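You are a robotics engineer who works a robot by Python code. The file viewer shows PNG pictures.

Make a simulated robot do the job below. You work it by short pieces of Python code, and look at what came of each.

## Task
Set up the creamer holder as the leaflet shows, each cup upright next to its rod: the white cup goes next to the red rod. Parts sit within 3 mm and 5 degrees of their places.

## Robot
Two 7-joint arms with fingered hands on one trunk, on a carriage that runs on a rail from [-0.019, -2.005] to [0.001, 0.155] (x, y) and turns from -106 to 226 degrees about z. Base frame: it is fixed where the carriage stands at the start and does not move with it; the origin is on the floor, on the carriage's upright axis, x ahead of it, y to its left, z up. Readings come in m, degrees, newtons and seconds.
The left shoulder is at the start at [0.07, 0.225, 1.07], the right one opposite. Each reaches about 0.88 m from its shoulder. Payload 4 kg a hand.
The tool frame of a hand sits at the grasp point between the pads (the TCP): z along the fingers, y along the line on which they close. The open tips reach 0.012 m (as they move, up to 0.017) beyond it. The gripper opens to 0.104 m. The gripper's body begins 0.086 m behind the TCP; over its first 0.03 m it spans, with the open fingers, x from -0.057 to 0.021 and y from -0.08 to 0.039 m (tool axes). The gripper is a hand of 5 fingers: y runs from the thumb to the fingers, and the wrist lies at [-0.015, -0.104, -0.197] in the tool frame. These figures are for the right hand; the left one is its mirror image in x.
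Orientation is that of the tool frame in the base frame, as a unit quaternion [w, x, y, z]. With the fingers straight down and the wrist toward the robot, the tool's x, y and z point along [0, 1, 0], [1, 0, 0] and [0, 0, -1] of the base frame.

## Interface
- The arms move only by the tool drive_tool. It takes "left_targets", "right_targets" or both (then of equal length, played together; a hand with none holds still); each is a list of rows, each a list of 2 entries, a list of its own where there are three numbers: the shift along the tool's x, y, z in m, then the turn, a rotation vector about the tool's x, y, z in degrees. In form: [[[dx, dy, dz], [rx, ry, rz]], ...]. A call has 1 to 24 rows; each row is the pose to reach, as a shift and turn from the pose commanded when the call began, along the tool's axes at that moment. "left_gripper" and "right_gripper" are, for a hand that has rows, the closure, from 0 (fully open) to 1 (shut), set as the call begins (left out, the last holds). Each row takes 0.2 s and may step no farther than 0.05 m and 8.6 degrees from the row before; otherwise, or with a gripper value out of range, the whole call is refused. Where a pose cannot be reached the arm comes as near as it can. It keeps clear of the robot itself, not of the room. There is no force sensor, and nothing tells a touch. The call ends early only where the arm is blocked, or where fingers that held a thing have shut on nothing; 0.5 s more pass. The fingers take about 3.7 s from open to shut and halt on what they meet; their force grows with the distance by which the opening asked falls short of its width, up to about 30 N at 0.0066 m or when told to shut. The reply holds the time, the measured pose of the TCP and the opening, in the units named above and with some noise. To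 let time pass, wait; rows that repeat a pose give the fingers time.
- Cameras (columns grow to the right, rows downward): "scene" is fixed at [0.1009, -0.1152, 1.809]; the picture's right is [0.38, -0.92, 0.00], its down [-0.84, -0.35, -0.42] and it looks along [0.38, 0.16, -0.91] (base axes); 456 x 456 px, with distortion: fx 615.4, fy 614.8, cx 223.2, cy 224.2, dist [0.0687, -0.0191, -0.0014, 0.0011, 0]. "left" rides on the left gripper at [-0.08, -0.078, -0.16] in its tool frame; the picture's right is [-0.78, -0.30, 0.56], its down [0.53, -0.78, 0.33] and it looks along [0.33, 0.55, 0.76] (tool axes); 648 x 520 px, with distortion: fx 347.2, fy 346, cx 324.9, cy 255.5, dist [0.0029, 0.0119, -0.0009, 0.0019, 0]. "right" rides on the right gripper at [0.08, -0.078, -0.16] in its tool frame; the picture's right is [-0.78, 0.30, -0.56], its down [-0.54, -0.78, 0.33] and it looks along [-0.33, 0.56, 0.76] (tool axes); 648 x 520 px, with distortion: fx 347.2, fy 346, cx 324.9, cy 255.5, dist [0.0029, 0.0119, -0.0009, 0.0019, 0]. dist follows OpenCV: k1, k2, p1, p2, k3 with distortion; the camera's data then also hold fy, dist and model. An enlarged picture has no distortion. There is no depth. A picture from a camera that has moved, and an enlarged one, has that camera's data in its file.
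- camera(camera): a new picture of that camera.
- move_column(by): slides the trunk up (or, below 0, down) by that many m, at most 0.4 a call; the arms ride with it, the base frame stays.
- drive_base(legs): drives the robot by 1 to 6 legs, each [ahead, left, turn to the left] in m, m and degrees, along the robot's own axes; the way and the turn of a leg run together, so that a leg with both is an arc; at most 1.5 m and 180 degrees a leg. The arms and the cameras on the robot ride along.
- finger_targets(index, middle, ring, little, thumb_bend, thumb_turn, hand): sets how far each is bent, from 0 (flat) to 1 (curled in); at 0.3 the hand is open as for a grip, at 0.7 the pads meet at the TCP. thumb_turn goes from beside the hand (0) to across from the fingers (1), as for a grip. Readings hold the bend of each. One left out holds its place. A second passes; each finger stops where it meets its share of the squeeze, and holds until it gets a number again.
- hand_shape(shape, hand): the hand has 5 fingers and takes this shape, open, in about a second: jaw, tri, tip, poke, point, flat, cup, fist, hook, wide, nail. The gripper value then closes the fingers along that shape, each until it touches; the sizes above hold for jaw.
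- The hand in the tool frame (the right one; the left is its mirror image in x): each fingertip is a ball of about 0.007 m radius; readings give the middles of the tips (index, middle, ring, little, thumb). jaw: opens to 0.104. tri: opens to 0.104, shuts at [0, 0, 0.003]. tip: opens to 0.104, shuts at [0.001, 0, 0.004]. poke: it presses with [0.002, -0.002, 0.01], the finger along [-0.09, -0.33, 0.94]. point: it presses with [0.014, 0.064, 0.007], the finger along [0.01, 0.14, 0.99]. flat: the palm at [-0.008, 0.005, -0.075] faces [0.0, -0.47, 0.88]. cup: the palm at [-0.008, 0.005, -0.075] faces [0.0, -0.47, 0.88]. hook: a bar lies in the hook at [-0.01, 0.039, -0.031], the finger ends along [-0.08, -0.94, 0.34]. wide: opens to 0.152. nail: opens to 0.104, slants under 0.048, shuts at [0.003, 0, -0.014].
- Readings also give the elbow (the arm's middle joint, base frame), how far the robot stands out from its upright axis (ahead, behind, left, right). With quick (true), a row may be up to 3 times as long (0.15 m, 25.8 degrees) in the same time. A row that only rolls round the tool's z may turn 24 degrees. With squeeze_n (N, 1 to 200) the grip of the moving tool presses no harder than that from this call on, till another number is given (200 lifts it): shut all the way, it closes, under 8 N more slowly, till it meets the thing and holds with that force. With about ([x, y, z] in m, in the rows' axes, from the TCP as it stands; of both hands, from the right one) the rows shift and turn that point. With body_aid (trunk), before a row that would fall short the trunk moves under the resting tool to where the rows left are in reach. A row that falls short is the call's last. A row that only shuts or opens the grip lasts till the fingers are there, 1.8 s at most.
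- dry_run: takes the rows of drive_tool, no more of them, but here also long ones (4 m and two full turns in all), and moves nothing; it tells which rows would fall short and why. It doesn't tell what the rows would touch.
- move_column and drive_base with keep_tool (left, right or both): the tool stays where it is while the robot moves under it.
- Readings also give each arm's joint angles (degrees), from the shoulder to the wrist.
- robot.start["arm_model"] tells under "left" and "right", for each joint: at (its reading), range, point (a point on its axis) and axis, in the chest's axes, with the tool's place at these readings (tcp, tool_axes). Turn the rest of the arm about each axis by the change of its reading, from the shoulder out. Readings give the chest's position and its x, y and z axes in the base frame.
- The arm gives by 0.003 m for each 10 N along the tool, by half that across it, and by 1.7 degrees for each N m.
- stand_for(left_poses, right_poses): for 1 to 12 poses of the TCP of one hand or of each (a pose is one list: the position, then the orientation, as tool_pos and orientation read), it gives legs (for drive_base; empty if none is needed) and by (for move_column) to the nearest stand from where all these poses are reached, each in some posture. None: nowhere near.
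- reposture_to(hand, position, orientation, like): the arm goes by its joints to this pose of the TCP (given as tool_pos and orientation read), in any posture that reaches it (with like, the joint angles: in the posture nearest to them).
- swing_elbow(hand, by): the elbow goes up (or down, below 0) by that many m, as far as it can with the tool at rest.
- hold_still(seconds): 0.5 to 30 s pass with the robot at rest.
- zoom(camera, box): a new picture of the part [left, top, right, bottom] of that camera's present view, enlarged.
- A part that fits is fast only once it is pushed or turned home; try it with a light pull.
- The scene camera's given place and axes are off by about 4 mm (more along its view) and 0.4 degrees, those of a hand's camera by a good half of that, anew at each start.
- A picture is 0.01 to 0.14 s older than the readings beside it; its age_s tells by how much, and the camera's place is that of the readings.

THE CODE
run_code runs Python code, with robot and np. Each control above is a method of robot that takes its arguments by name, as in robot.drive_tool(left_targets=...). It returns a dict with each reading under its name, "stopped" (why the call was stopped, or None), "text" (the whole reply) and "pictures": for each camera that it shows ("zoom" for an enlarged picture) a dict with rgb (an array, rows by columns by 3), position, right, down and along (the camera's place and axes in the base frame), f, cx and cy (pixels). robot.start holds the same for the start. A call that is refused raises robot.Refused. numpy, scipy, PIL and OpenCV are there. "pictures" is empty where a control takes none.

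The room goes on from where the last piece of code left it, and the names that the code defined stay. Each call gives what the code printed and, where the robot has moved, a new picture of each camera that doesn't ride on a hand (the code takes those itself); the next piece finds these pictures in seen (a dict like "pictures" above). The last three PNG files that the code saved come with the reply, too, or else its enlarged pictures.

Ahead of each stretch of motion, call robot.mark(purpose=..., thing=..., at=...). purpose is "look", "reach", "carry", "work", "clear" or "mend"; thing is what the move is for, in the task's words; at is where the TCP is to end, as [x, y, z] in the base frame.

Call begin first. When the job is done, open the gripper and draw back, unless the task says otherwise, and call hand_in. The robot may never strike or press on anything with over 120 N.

Request:
begin()

```text
The code runs in /workdir/runs/start0.
time_s: 0.0
left_tool_pos: [0.5897, 0.2325, 1.1015]
left_orientation: [0.0, 0.707, 0.707, 0.0]
left_finger_gap: 0.1034
left_shape: jaw
left_bend: [0.3, 0.3, 0.3, 0.3, 0.3, 0.97]
left_fingertips: [[-0.0063, 0.0582, 0.0033], [0.011, 0.0589, 0.0038], [0.028, 0.0603, 0.0], [0.0429, 0.0567, -0.019], [0.0, -0.0593, 0.0014]]
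left_joint angles: [82.5, 33.3, -34.1, 95.1, 52.6, -115.2, 34.8]
left_elbow: [0.3602, 0.4025, 1.0496]
right_tool_pos: [0.5482, -0.3007, 1.1611]
right_orientation: [0.0, 0.707, 0.707, 0.001]
right_finger_gap: 0.1037
right_shape: jaw
right_bend: [0.3, 0.3, 0.3, 0.3, 0.3, 0.97]
right_fingertips: [[0.0057, 0.0583, 0.0029], [-0.0111, 0.0595, 0.0037], [-0.0281, 0.0585, 0.0], [-0.0429, 0.0567, -0.0188], [0.0004, -0.0587, 0.0016]]
right_joint angles: [99.7, 49.7, -49.6, 93.9, -106.9, 109.2, -144.9]
right_elbow: [0.2969, -0.4726, 1.1204]
trunk travel left (down, up): [-0.565, 0.375]
robot x, y, heading: [0.0014, -0.0032, -0.2]
stands out: [0.666, 0.228, 0.483, 2.226]
chest position: [-0.0001, -0.0002, 1.07]
chest axes: [[1.0, 0.0, 0.0], [0.0, 1.0, 0.0], [0.0, 0.0, 1.0]]
at 0 s; pictures: scene
```

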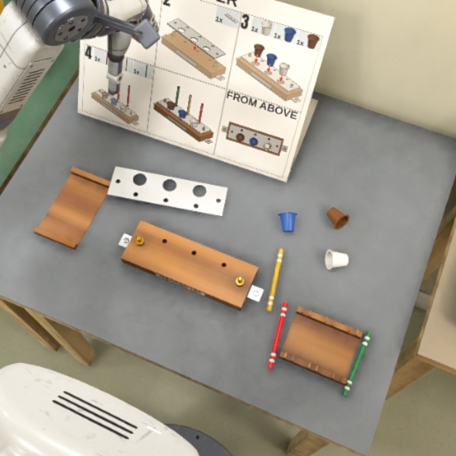

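```python
from PIL import Image
import cv2, json
def sv(p,name): Image.fromarray(p['rgb']).save(name)
print(robot.start.keys())
print(robot.start['arm_model'])
p=robot.start['pictures']['scene']; print({k:v for k,v in p.items() if k!='rgb'})
z=robot.zoom(camera='scene',box=[70,0,340,190]); print(z['text']); sv(z['pictures']['zoom'],'z1.png')
print({k:v for k,v in z['pictures']['zoom'].items() if k!='rgb'})
for c in ['left','right']:
    r=robot.camera(camera=c); sv(r['pictures'][c],c+'.png'); print({k:v for k,v in r['pictures'][c].items() if k!='rgb'})
```

```text
dict_keys(['stopped', 'text', 'time_s', 'left_tool_pos', 'left_orientation', 'left_finger_gap', 'left_shape', 'left_bend', 'left_fingertips', 'left_joint angles', 'left_elbow', 'right_tool_pos', 'right_orientation', 'right_finger_gap', 'right_shape', 'right_bend', 'right_fingertips', 'right_joint angles', 'right_elbow', 'trunk travel left (down, up)', 'robot x, y, heading', 'stands out', 'chest position', 'chest axes', 'pictures', 'arm_model'])
{'left': {'at': [82.46, 33.32, -34.13, 95.13, 52.59, -115.17, 34.82], 'range': [[-66.0, 170.0], [-23.0, 147.0], [-147.0, 147.0], [2.0, 144.0], [-164.0, 164.0], [-115.0, 115.0], [-172.0, 172.0]], 'point': [[0.07, 0.155, 0.0], [0.07, 0.225, 0.0], [0.1545, 0.281, -0.0112], [0.3599, 0.4024, -0.0217], [0.4118, 0.3596, 0.0581], [0.4855, 0.2473, 0.2293], [0.5185, 0.2473, 0.1853]], 'axis': [[0.0, -1.0, 0.0], [0.1313, 0.0, 0.9913], [-0.8284, -0.5493, 0.1097], [0.3771, -0.6916, -0.616], [-0.3385, 0.5161, -0.7868], [-0.4556, -0.8215, -0.3428], [-0.6012, -0.0001, 0.7991]], 'slides': [False, False, False, False, False, False, False], 'tcp': [0.5898, 0.2323, 0.032], 'tool_axes': [[-0.0009, 1.0, -0.0006], [1.0, 0.0009, -0.0008], [-0.0008, -0.0006, -1.0]]}, 'right': {'at': [99.72, 49.71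, -49.56, 93.88, -106.89, 109.24, -144.93], 'range': [[-66.0, 170.0], [-23.0, 147.0], [-147.0, 147.0], [2.0, 144.0], [-164.0, 164.0], [-115.0, 115.0], [-172.0, 172.0]], 'point': [[0.07, -0.155, 0.0], [0.07, -0.225, 0.0], [0.135, -0.3028, 0.0111], [0.296, -0.4745, 0.0519], [0.3522, -0.4335, 0.1296], [0.4432, -0.3154, 0.2881], [0.4763, -0.3153, 0.2442]], 'axis': [[0.0, -1.0, 0.0], [0.1688, 0.0, -0.9856], [0.6374, -0.7627, 0.1092], [-0.6161, -0.4195, 0.6667], [0.4184, 0.5428, 0.7282], [-0.4595, 0.8181, -0.3457], [0.6017, 0.0005, -0.7987]], 'slides': [False, False, False, False, False, False, False], 'tcp': [0.5476, -0.3003, 0.0908], 'tool_axes': [[-0.0007, 1.0, 0.0], [1.0, 0.0007, -0.0001], [-0.0001, 0.0, -1.0]]}}
{'position': array([ 0.1009, -0.1152,  1.809 ]), 'right': array([ 0.3825, -0.924 ,  0.    ]), 'down': array([-0.8404, -0.3479, -0.4156]), 'along': array([ 0.384 ,  0.159 , -0.9095]), 'f': 615.4, 'cx': 223.2, 'cy': 224.2, 'fy': 614.8, 'dist': array([ 0.0687, -0.0191, -0.0014,  0.0011,  0.    ]), 'model': 'radial', 'age_s': 0.016}
1.69 times; it has an f, cx and cy of its own
{'position': array([ 0.1009, -0.1152,  1.809 ]), 'right': array([ 0.3825, -0.924 ,  0.    ]), 'down': array([-0.8404, -0.3479, -0.4156]), 'along': array([ 0.384 ,  0.159 , -0.9095]), 'f': 1043.1, 'cx': 258.6, 'cy': 394.7, 'age_s': 0.016}
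{'position': array([0.5103, 0.1509, 1.2626]), 'right': array([-0.2949, -0.7772, -0.5559]), 'down': array([-0.7777,  0.5332, -0.333 ]), 'along': array([ 0.5552,  0.3341, -0.7616]), 'f': 347.2, 'cx': 324.9, 'cy': 255.5, 'fy': 346.0, 'dist': array([ 0.0029,  0.0119, -0.0009,  0.0019,  0.    ]), 'model': 'radial', 'age_s': 0.027}
{'position': array([ 0.4691, -0.2205,  1.319 ]), 'right': array([ 0.2971, -0.7754,  0.5572]), 'down': array([-0.7764, -0.5359, -0.3317]), 'along': array([ 0.5558, -0.3341, -0.7612]), 'f': 347.2, 'cx': 324.9, 'cy': 255.5, 'fy': 346.0, 'dist': array([ 0.0029,  0.0119, -0.0009,  0.0019,  0.    ]), 'model': 'radial', 'age_s': 0.021}
at 0 s; pictures: z1.png, left.png, right.png
```

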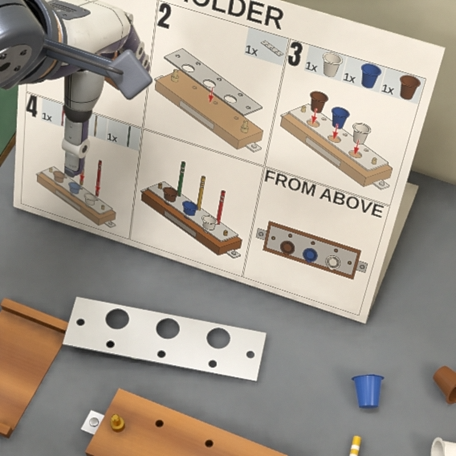

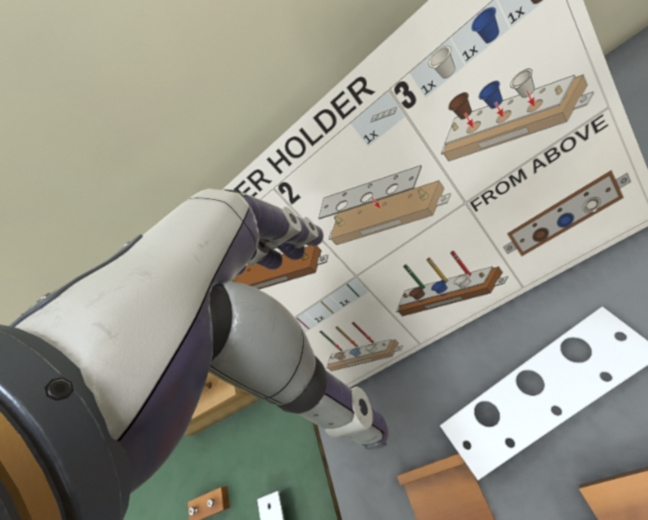

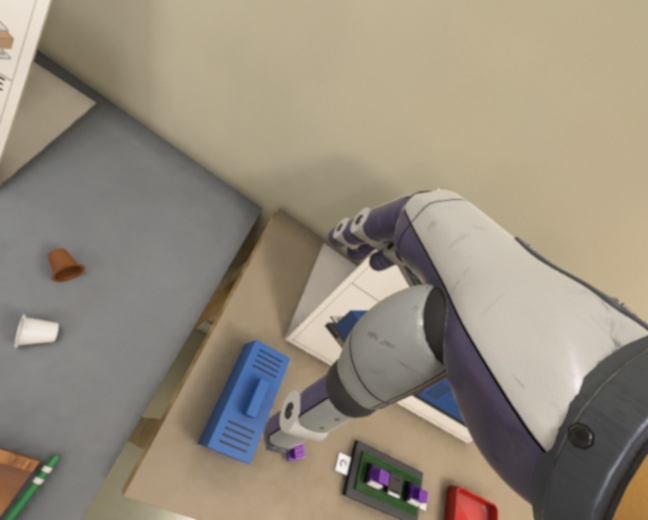

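```python
def zm(cam,box,name=None,up=1):
    z=robot.zoom(camera=cam,box=box); p=z['pictures']['zoom']
    if name:
        im=Image.fromarray(p['rgb'])
        if up!=1: im=im.resize((int(im.width*up),int(im.height*up)),Image.BICUBIC)
        im.save(name)
    return p
a=zm('scene',[225,15,325,115],'a.png',2)
b=zm('scene',[210,85,310,185],'b.png',2)
c=zm('scene',[140,65,230,155],'c.png',2)
```

```text
at 0 s; pictures: a.png, b.png, c.png
```

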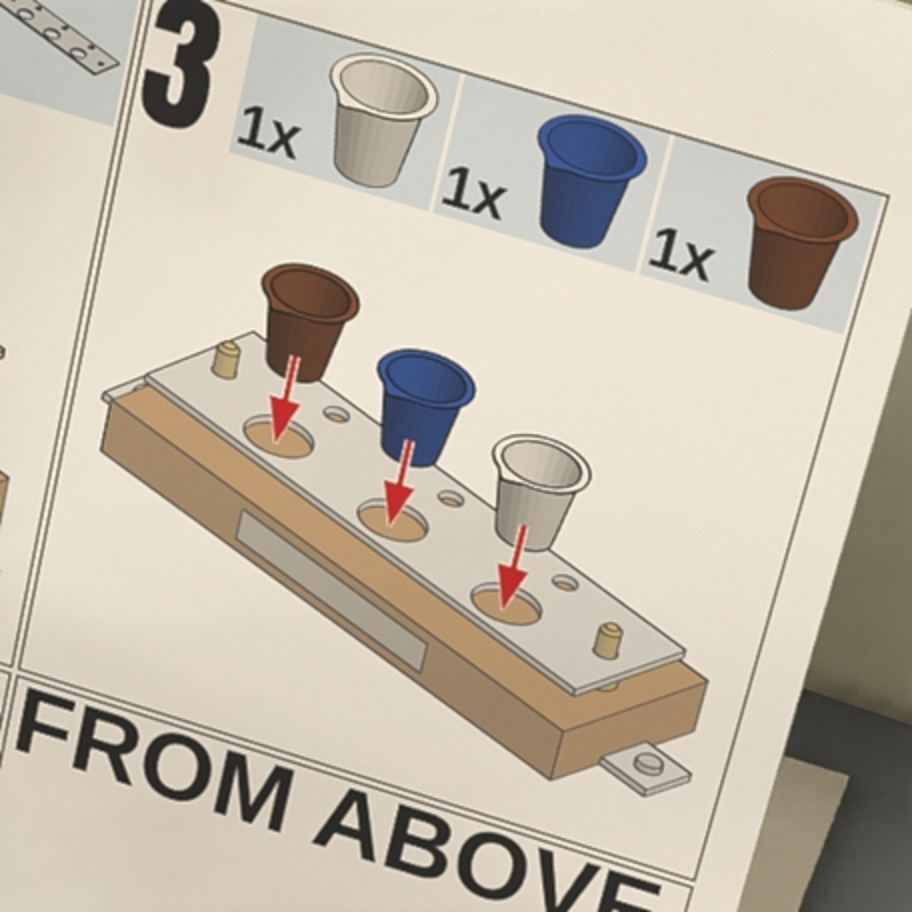

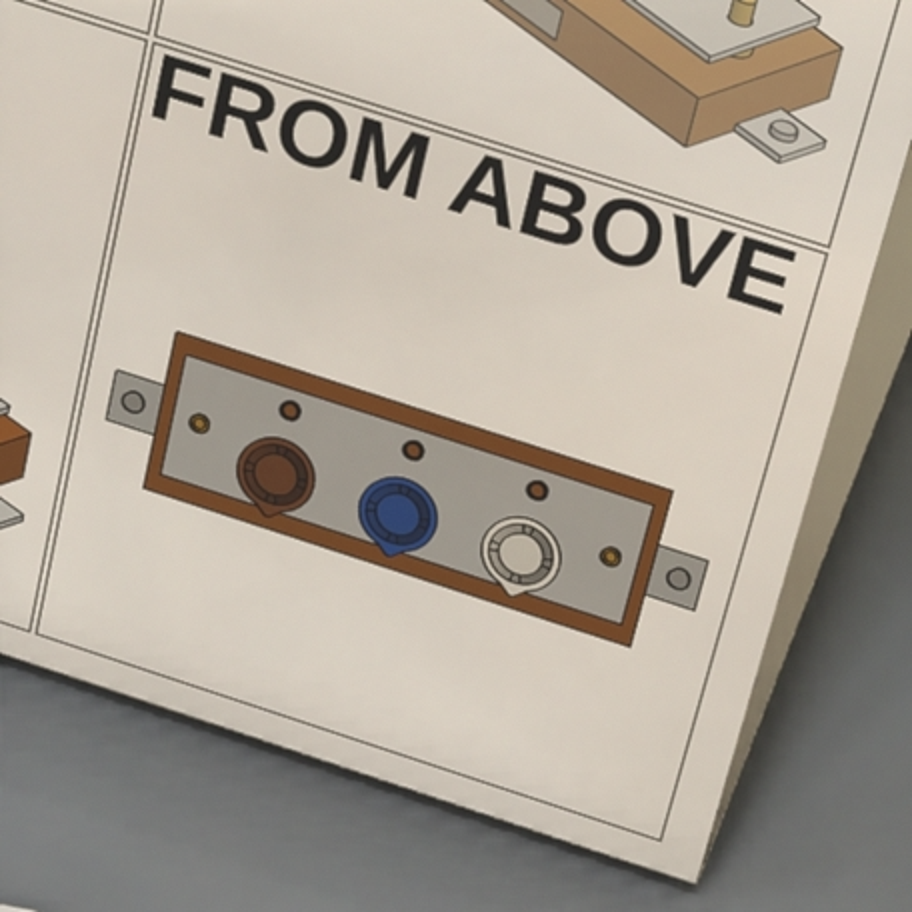

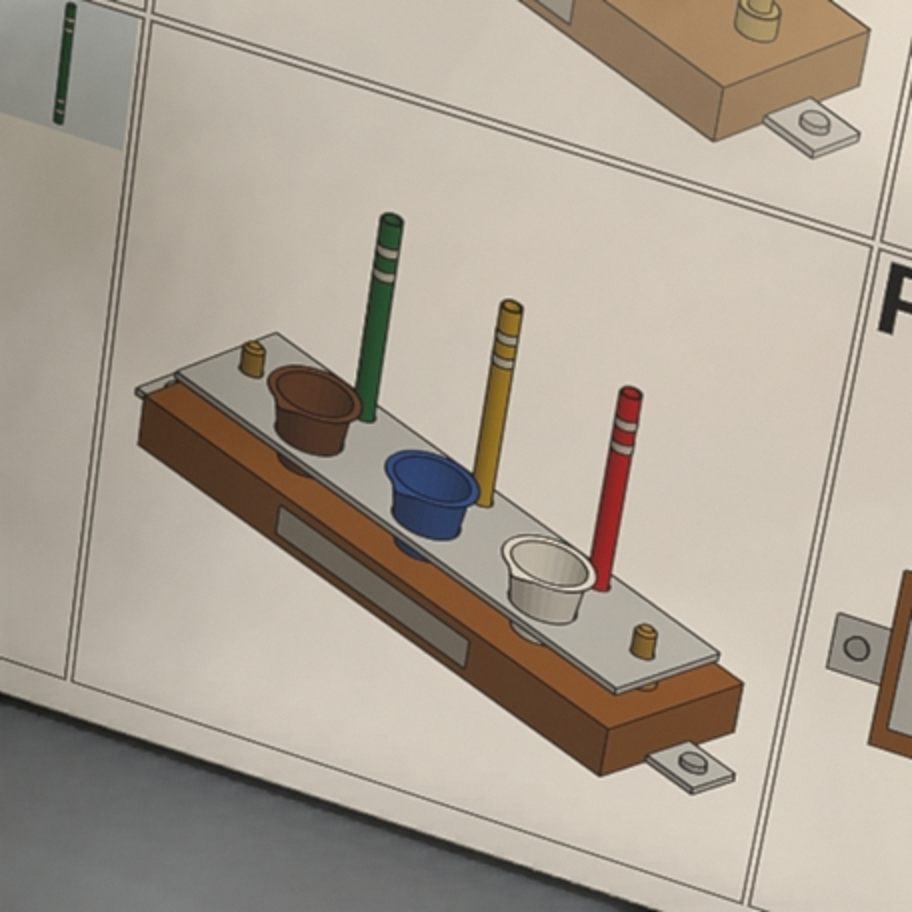

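```python
a=zm('scene',[150,0,245,95],'a.png',2)
b=zm('left',[220,170,380,310],'b.png',1.5)
c=zm('left',[285,270,425,395],'c.png',1.5)
```

```text
at 0 s; pictures: a.png, b.png, c.png
```

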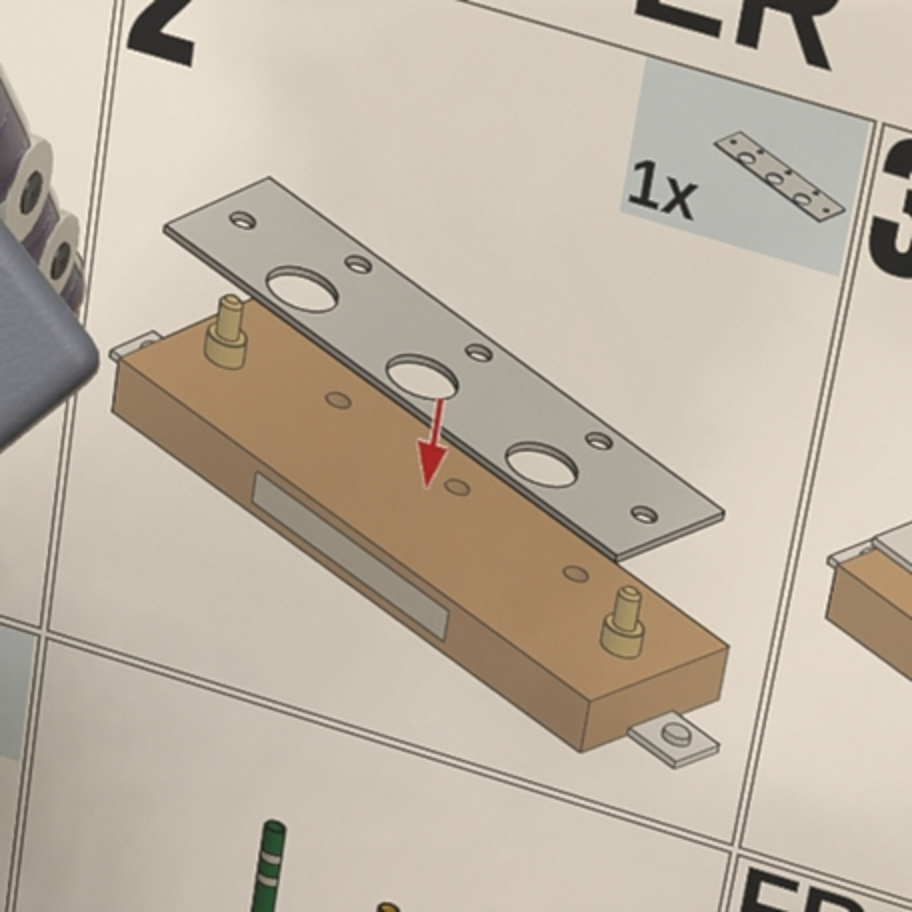

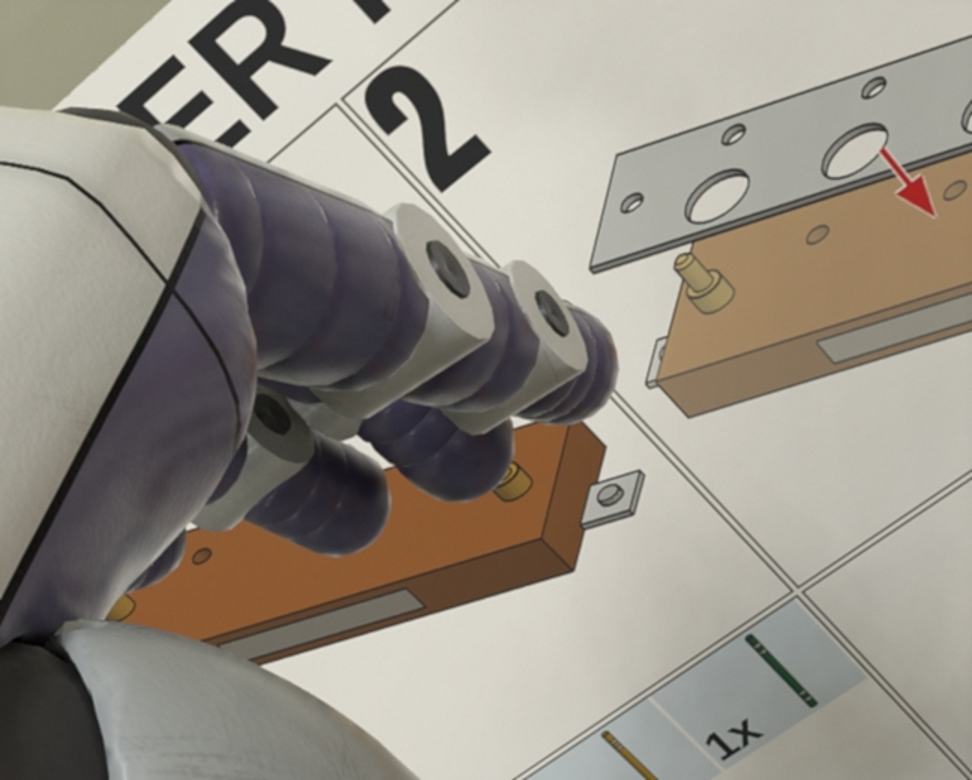

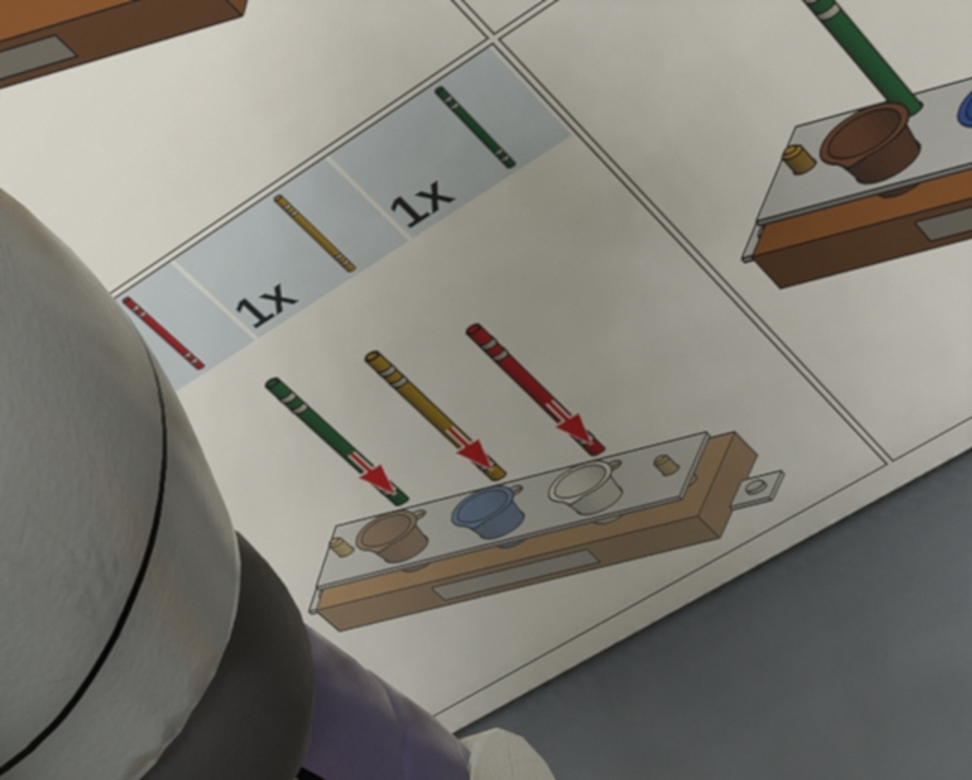

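```python
a=zm('scene',[100,150,280,330],'a.png',2)
b=zm('scene',[260,185,370,295],'b.png',2)
c=zm('scene',[240,240,400,400],'c.png',2)
```

```text
at 0 s; pictures: a.png, b.png, c.png
```

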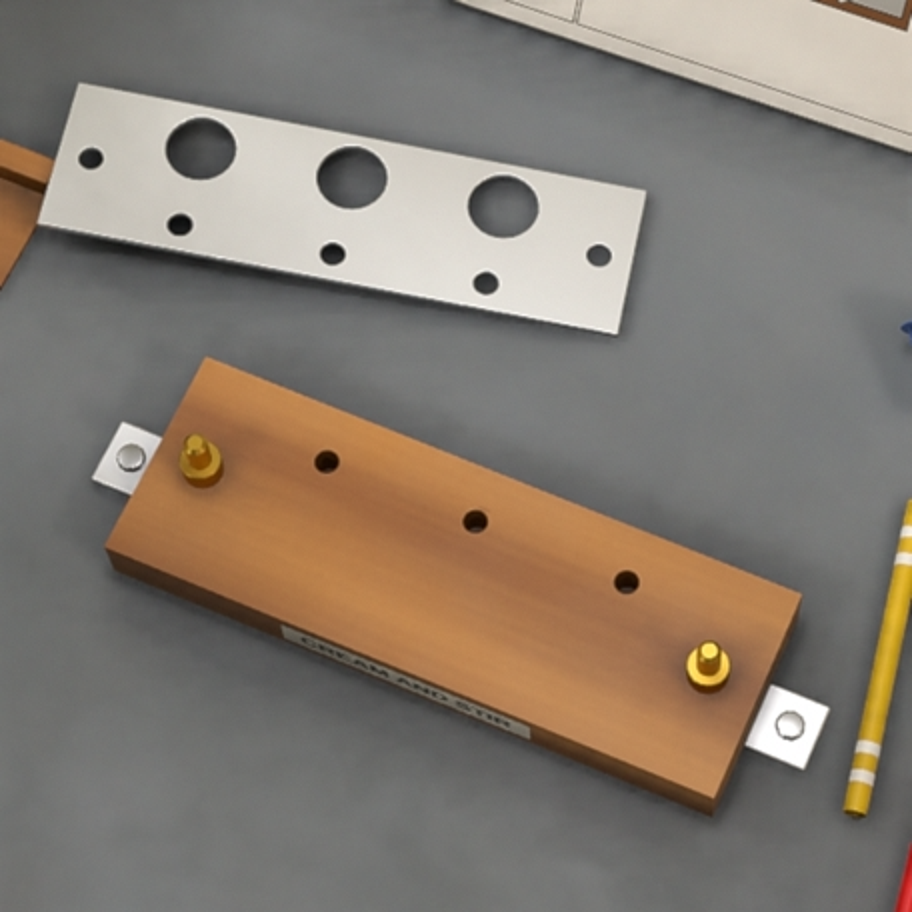

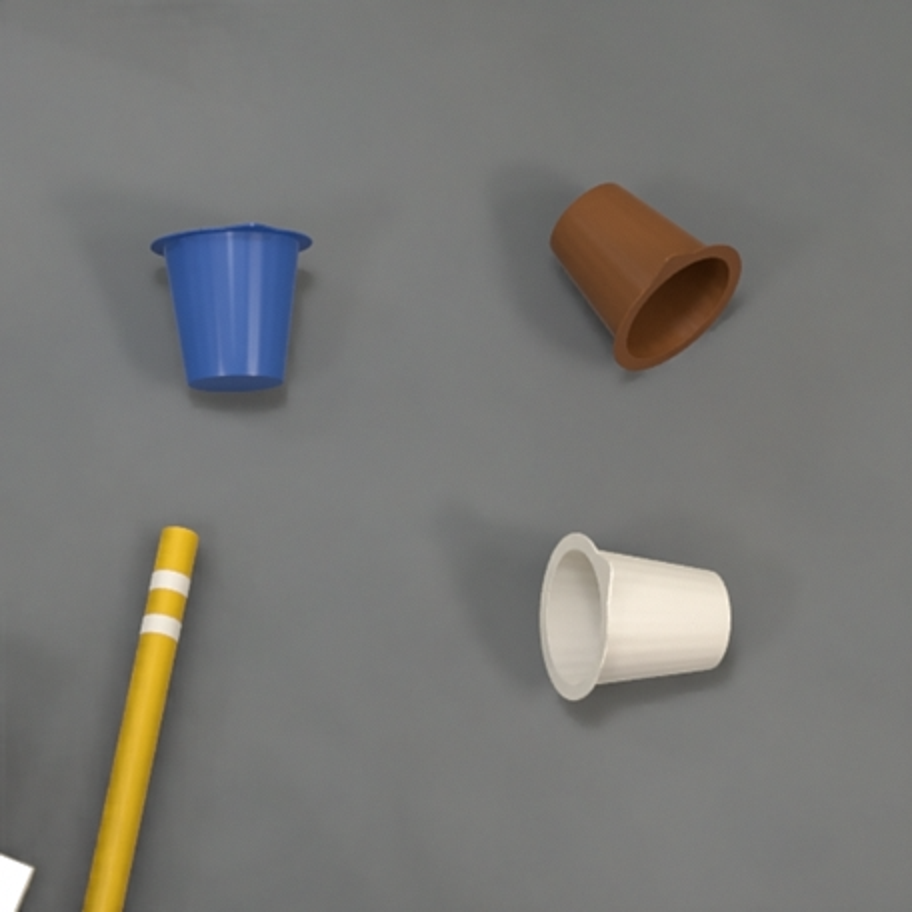

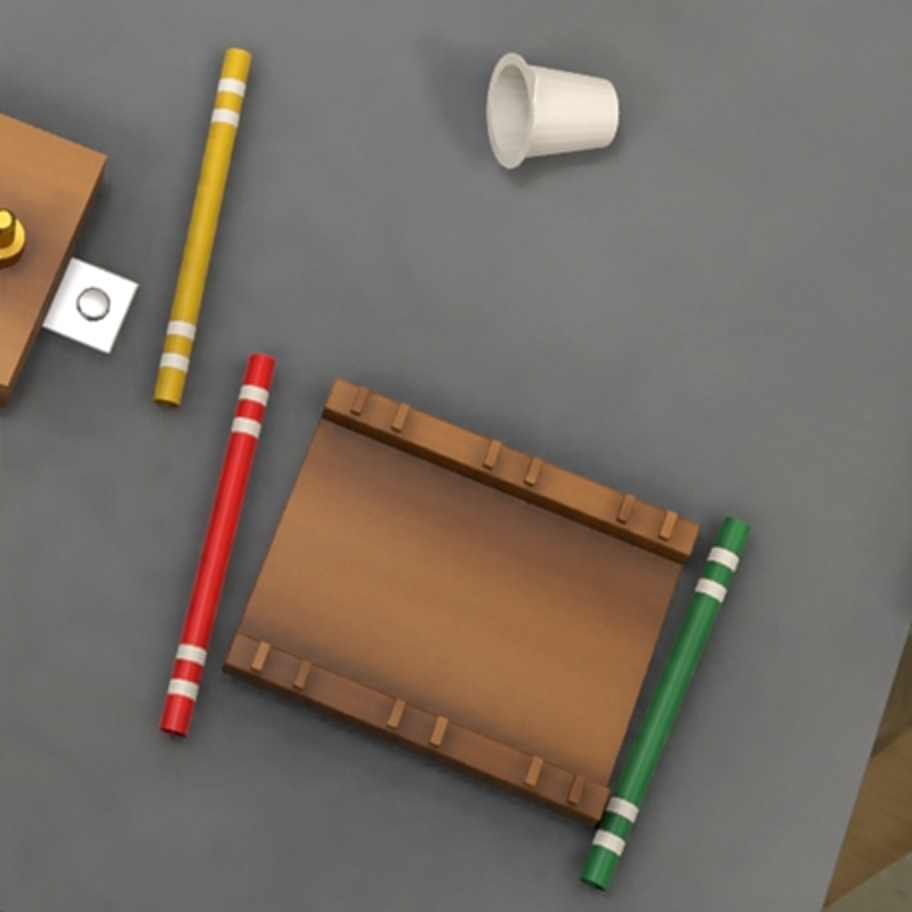

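```python
a=zm('scene',[25,150,135,260],'a.png',2)
b=zm('left',[390,380,560,520],'b.png',1.5)
c=zm('left',[420,290,648,490],'c.png',1.5)
```

```text
at 0 s; pictures: a.png, b.png, c.png
```

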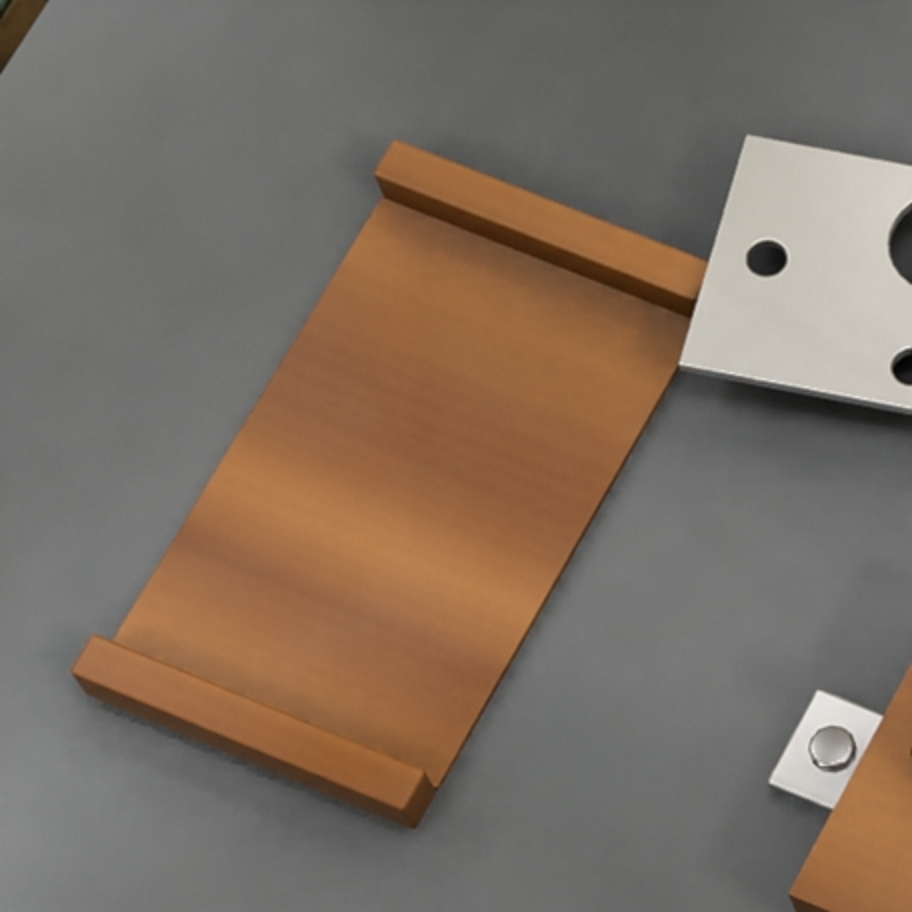

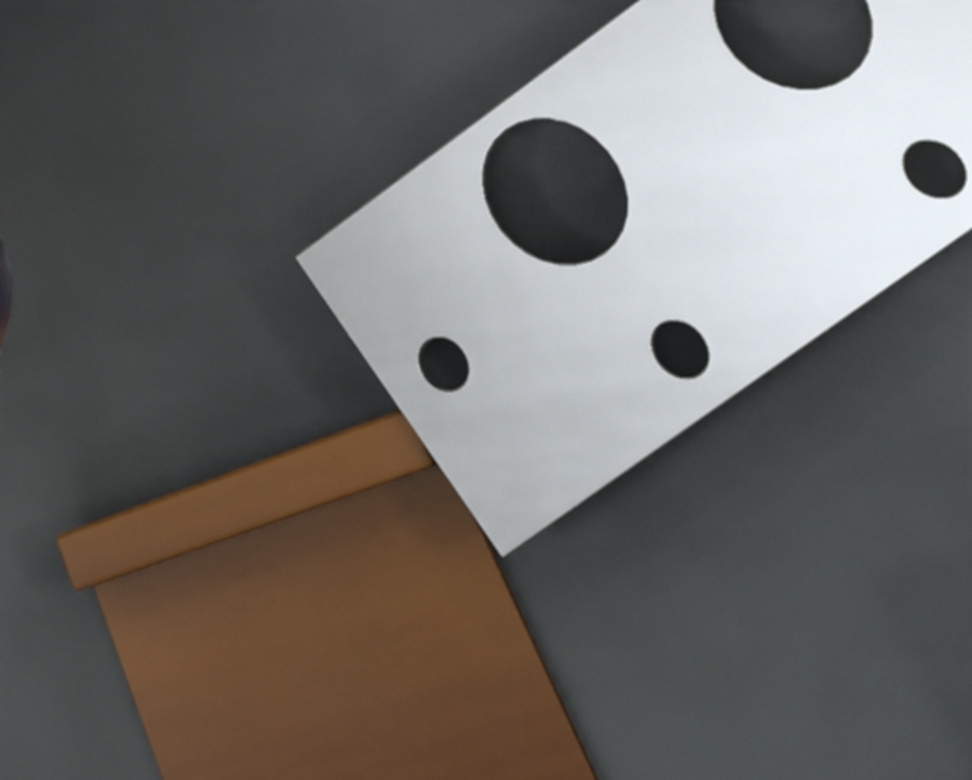

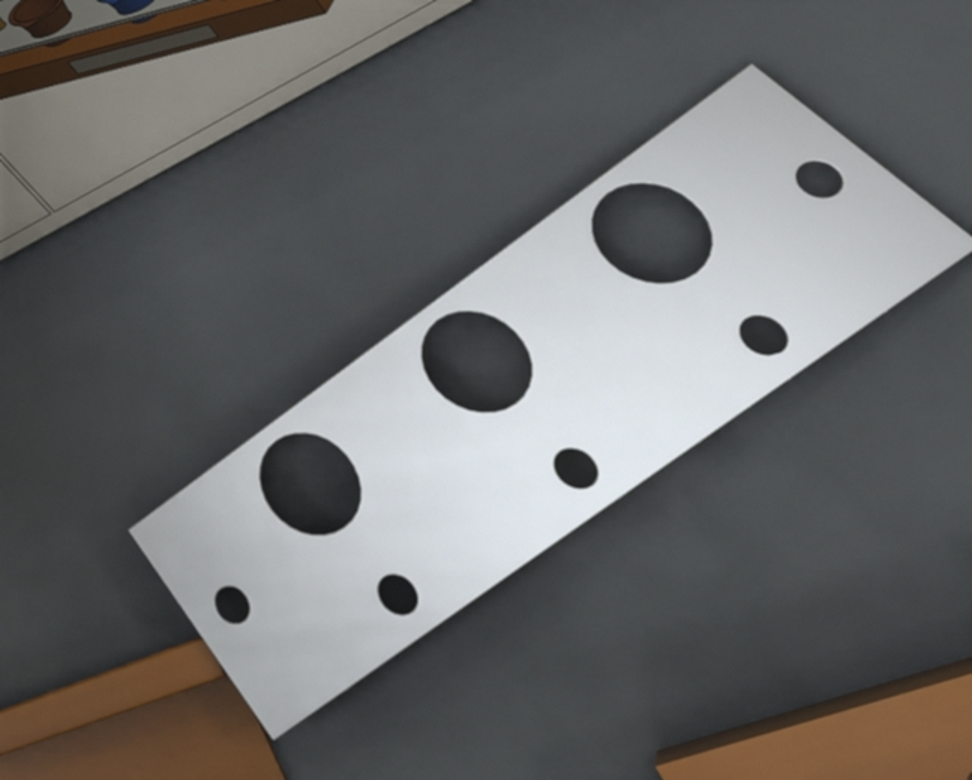

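```python
from scipy.spatial.transform import Rotation as Rot
from scipy.optimize import least_squares
np.set_printoptions(precision=4,suppress=True,linewidth=160)
def camR(p):
    M=np.stack([p['right'],p['down'],p['along']],1).astype(float)
    U,S,Vt=np.linalg.svd(M); return U@Vt
def ray(p,u,v):
    if 'dist' in p and p['dist'] is not None:
        K=np.array([[p['f'],0,p['cx']],[0,p.get('fy',p['f']),p['cy']],[0,0,1]])
        x,y=cv2.undistortPoints(np.array([[[u,v]]],float),K,np.array(p['dist'],float))[0,0]
    else: x,y=(u-p['cx'])/p['f'],(v-p['cy'])/p['f']
    d=camR(p)@np.array([x,y,1]); return np.array(p['position'],float),d/np.linalg.norm(d)
def proj(p,X):
    X=np.atleast_2d(np.array(X,float)); c=(X-p['position'])@camR(p)
    x,y=c[:,0]/c[:,2],c[:,1]/c[:,2]
    if 'dist' in p and p['dist'] is not None:
        k1,k2,p1,p2,k3=p['dist']; r2=x*x+y*y; k=1+k1*r2+k2*r2*r2
        x,y=x*k+2*p1*x*y+p2*(r2+2*x*x), y*k+p1*(r2+2*y*y)+2*p2*x*y
    return np.stack([p['f']*x+p['cx'],p.get('fy',p['f'])*y+p['cy']],1)
def onz(p,u,v,z):
    o,d=ray(p,u,v); return o+d*(z-o[2])/d[2]
def tri(rays):
    A=np.zeros((3,3));b=np.zeros(3)
    for o,d in rays:
        M=np.eye(3)-np.outer(d,d);A+=M;b+=M@o
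    X=np.linalg.solve(A,b)
    return X,[float(np.linalg.norm(np.cross(X-o,d))) for o,d in rays]
def holes(p,thr=150,amin=20):
    g=p['rgb'].min(2); g=cv2.resize(g,None,fx=4,fy=4,interpolation=cv2.INTER_CUBIC)
    m=(g>thr).astype(np.uint8)
    cs,h=cv2.findContours(m,cv2.RETR_CCOMP,cv2.CHAIN_APPROX_NONE)
    out=[]
    for c,hh in zip(cs,h[0]):
        if hh[3]>=0 and cv2.contourArea(c)>amin*16:
            (x,y),(a,b),t=cv2.fitEllipse(c)
            if abs(cv2.contourArea(c)/(np.pi*a*b/4)-1)<0.05: out.append(((x+.5)/4-.5,(y+.5)/4-.5,a/4,b/4,t))
    return sorted(out)
S_plate=zm('scene',[102,130,232,260],'a.png',2)
L_plate=zm('left',[420,300,648,490],'b.png',1.5)
hs=holes(S_plate,140); hl=holes(L_plate,130)
for h in hs: print(np.array(h))
print()
for h in hl: print(np.array(h))
print(S_plate['f'],L_plate['f'],L_plate['position'])
```

```text
[ 55.5972 179.2303  15.5456  17.9897  81.1424]
[117.247  225.1397  16.2173  18.3596  84.4548]
[131.6077 172.6273  43.2825  49.5068  84.6561]
[222.9636 245.3809  16.0488  18.2553  89.7863]
[236.1785 192.5231  43.5024  49.3147  89.2458]
[328.9669 265.5876  16.0775  17.9517  95.7051]
[340.9263 212.5206  43.6405  49.175   93.9954]
[407.2983 246.4342  15.5292  17.6356 100.1752]

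[145.6291 396.8057  23.2374  28.9677 146.3438]
[200.2583 312.115   64.9485  77.7739 136.683 ]
[261.6563 389.6012  25.0384  31.9001 136.8943]
[317.0152 226.3011  66.7289  81.3435 121.6714]
[386.5131 301.1311  25.5275  33.1744 124.6322]
[439.7979 136.1589  67.6196  86.6951 110.7119]
[518.1088 207.781   25.9691  35.3214 114.3038]
[557.1973  98.5492  24.907   34.265  107.9086]
2159.9 949.1 [0.5103 0.1509 1.2626]
at 0 s; pictures: a.png, b.png
```

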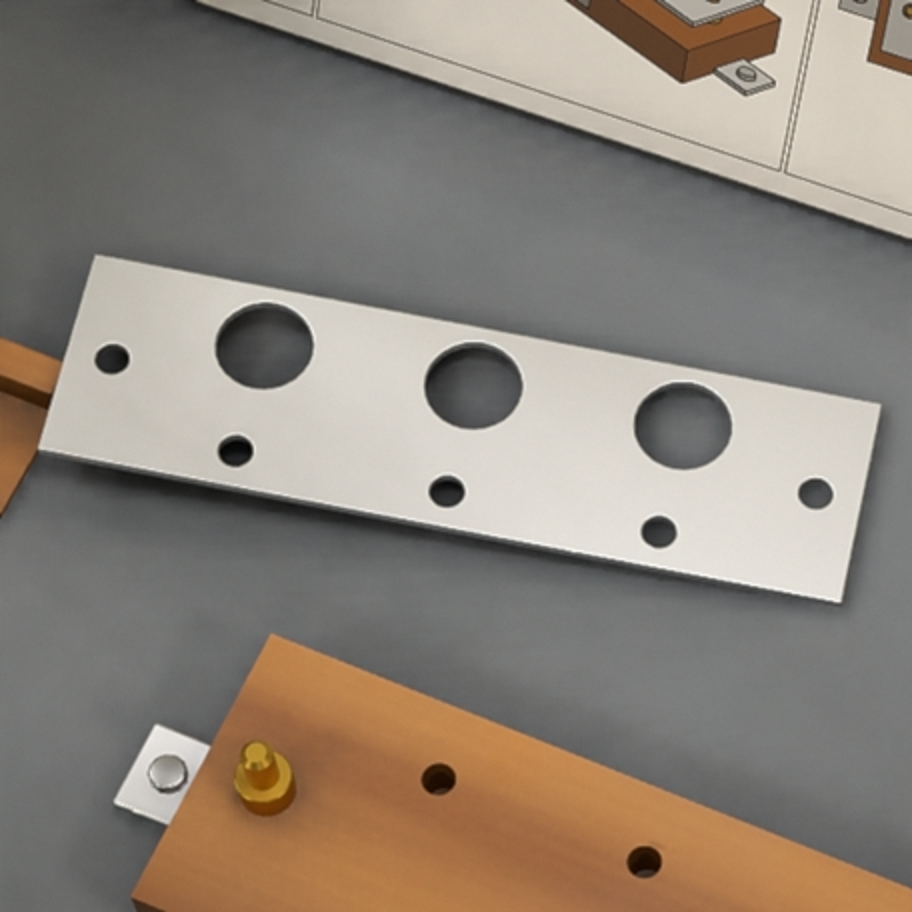

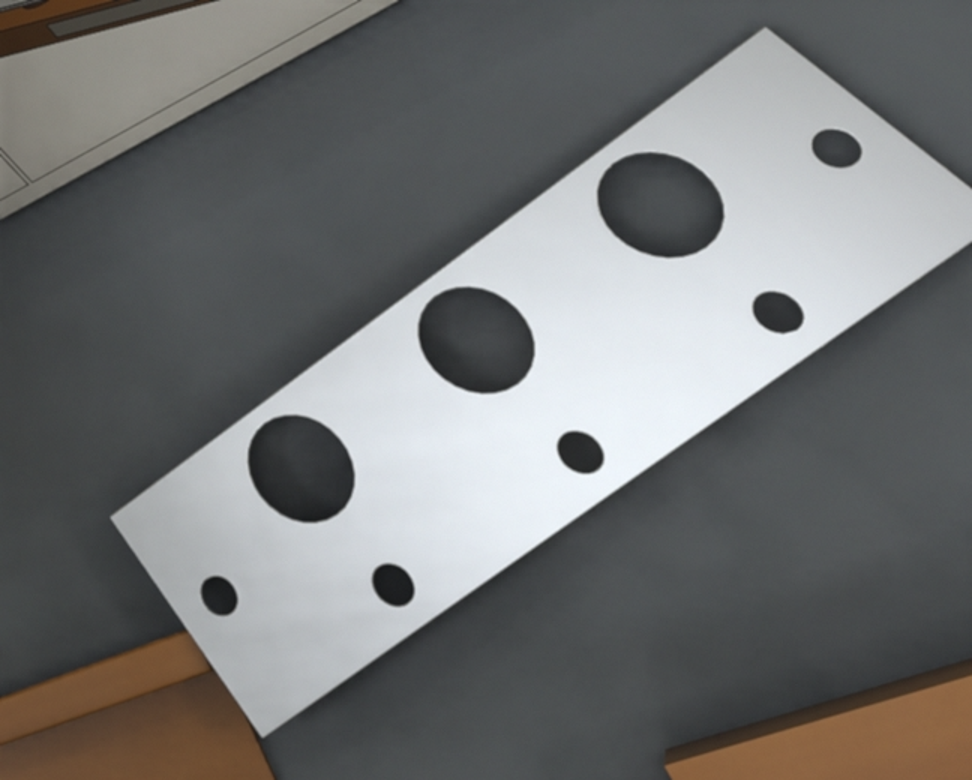

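```python
idx=[(0,0),(1,2),(2,1),(3,4),(4,3),(5,6),(6,5),(7,7)]
PH=[]
for i,j in idx:
    X,e=tri([ray(S_plate,*hs[i][:2]),ray(L_plate,*hl[j][:2])]);PH.append(X);print(X,np.round(e,4), hs[i][3]/S_plate['f']*((X-S_plate['position'])@S_plate['along']))
PH=np.array(PH); print(np.linalg.norm(PH[0]-PH[7]))
def u2(x,y,k=2): return ((x+.5)/k-.5,(y+.5)/k-.5)
for n,s,l in [('pl BL',(96,254),(110,517)),('pl FL',(39,448),(262,738)),('pl BR',(882,404),(766,27)),('base BL',(272,633),(667,766))]:
    print(n,tri([ray(S_plate,*u2(*s)),ray(L_plate,*u2(*l,1.5))]))
R_cups=zm('right',[0,230,150,360],'a.png',1.5)
R_rod=zm('right',[0,430,110,520],'b.png',1.5)
S_cups=zm('scene',[270,190,360,280],'c.png',2)
```

```text
[0.5147 0.2607 0.8428] [0.0014 0.0014] 0.00914067192477515
[0.5044 0.2217 0.839 ] [0.0016 0.0016] 0.009271512593372357
[0.5339 0.2278 0.84  ] [0.0016 0.0016] 0.025261329434669327
[0.5162 0.169  0.8339] [0.0018 0.0018] 0.009224998335066825
[0.5459 0.1753 0.8346] [0.0019 0.0019] 0.025190829828042625
[0.528 0.116 0.829] [0.0019 0.0019] 0.009076412293545976
[0.5578 0.1224 0.8293] [0.002 0.002] 0.025142333875382235
[0.5544 0.0842 0.8257] [0.002 0.002] 0.00898302148638753
0.1817256947622036
pl BL (array([0.5395, 0.2772, 0.8455]), [0.0015104244864864035, 0.0015104244864865095])
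pl FL (array([0.4847, 0.266 , 0.8434]), [0.0015057689005778011, 0.0015057689005777853])
pl BR (array([0.5851, 0.0785, 0.8244]), [0.002223615023381287, 0.002223615023381134])
base BL (array([0.4586, 0.188 , 0.8483]), [0.0015373242370480612, 0.001537324237048095])
at 0 s; pictures: a.png, b.png, c.png
```

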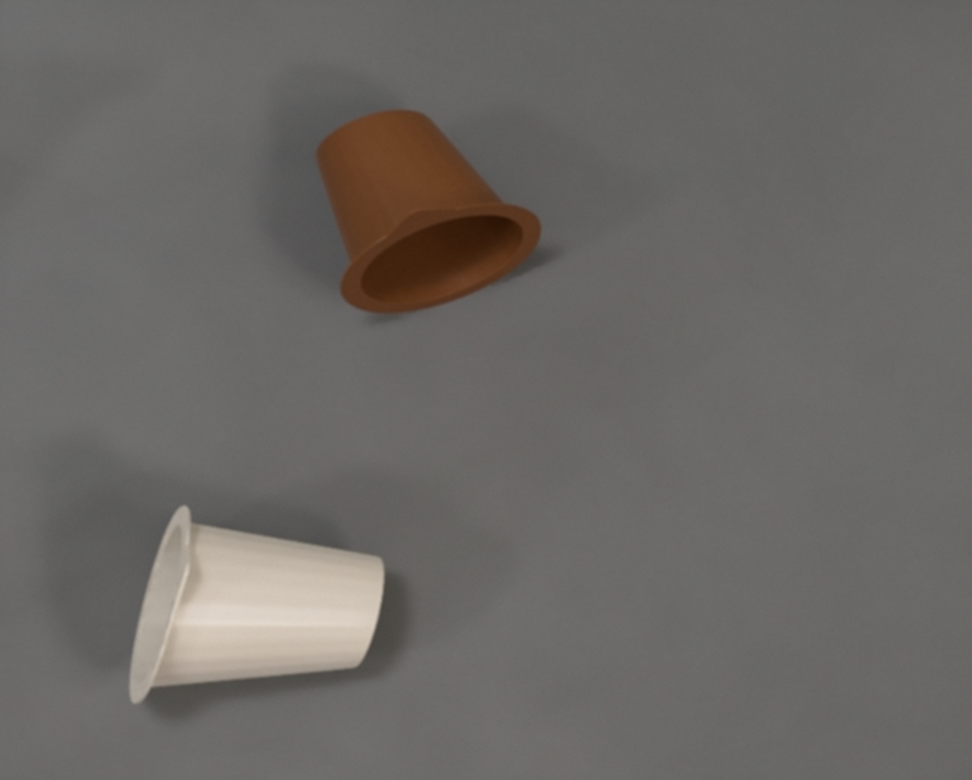

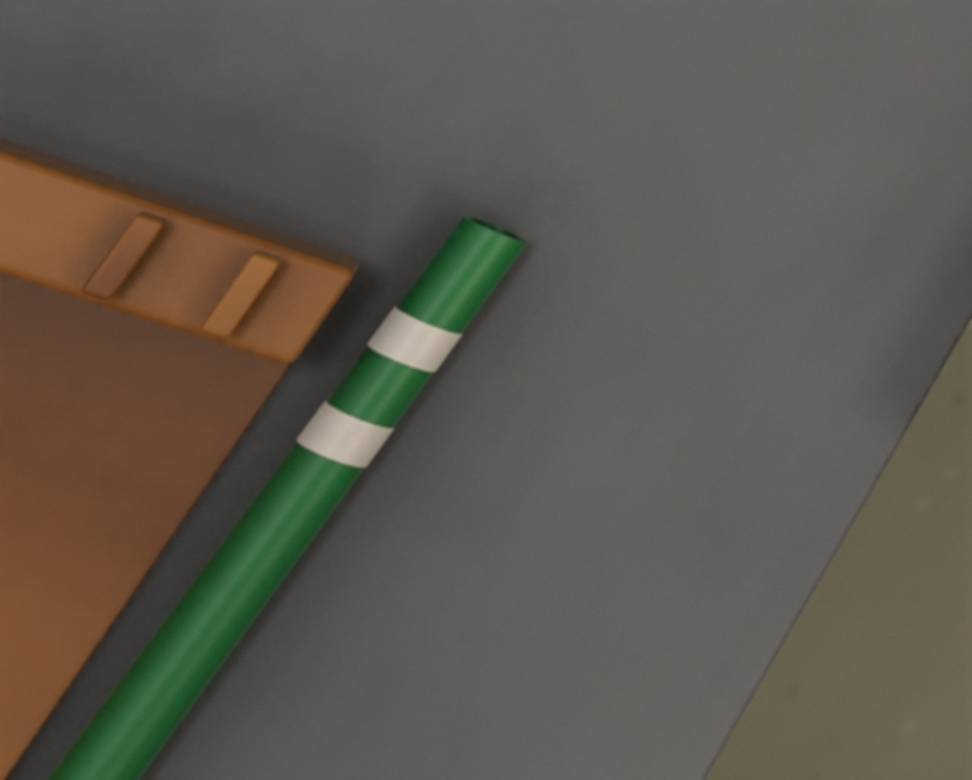

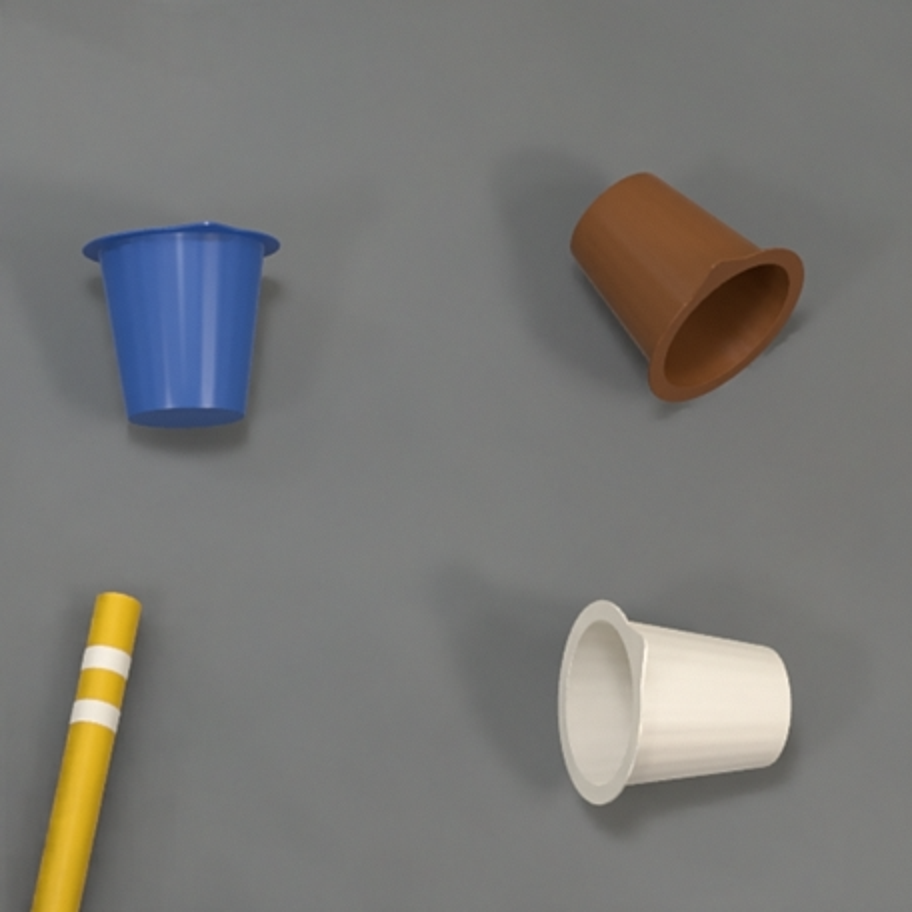

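```python
import time
t=time.time()
S_b1=zm('scene',[112,212,188,288],'a.png',2)
S_b2=zm('scene',[192,240,268,316],'b.png',2)
S_g=zm('scene',[320,310,396,386],'c.png',2)
print(time.time()-t)
```

```text
4.051136255264282
at 0 s; pictures: a.png, b.png, c.png
```

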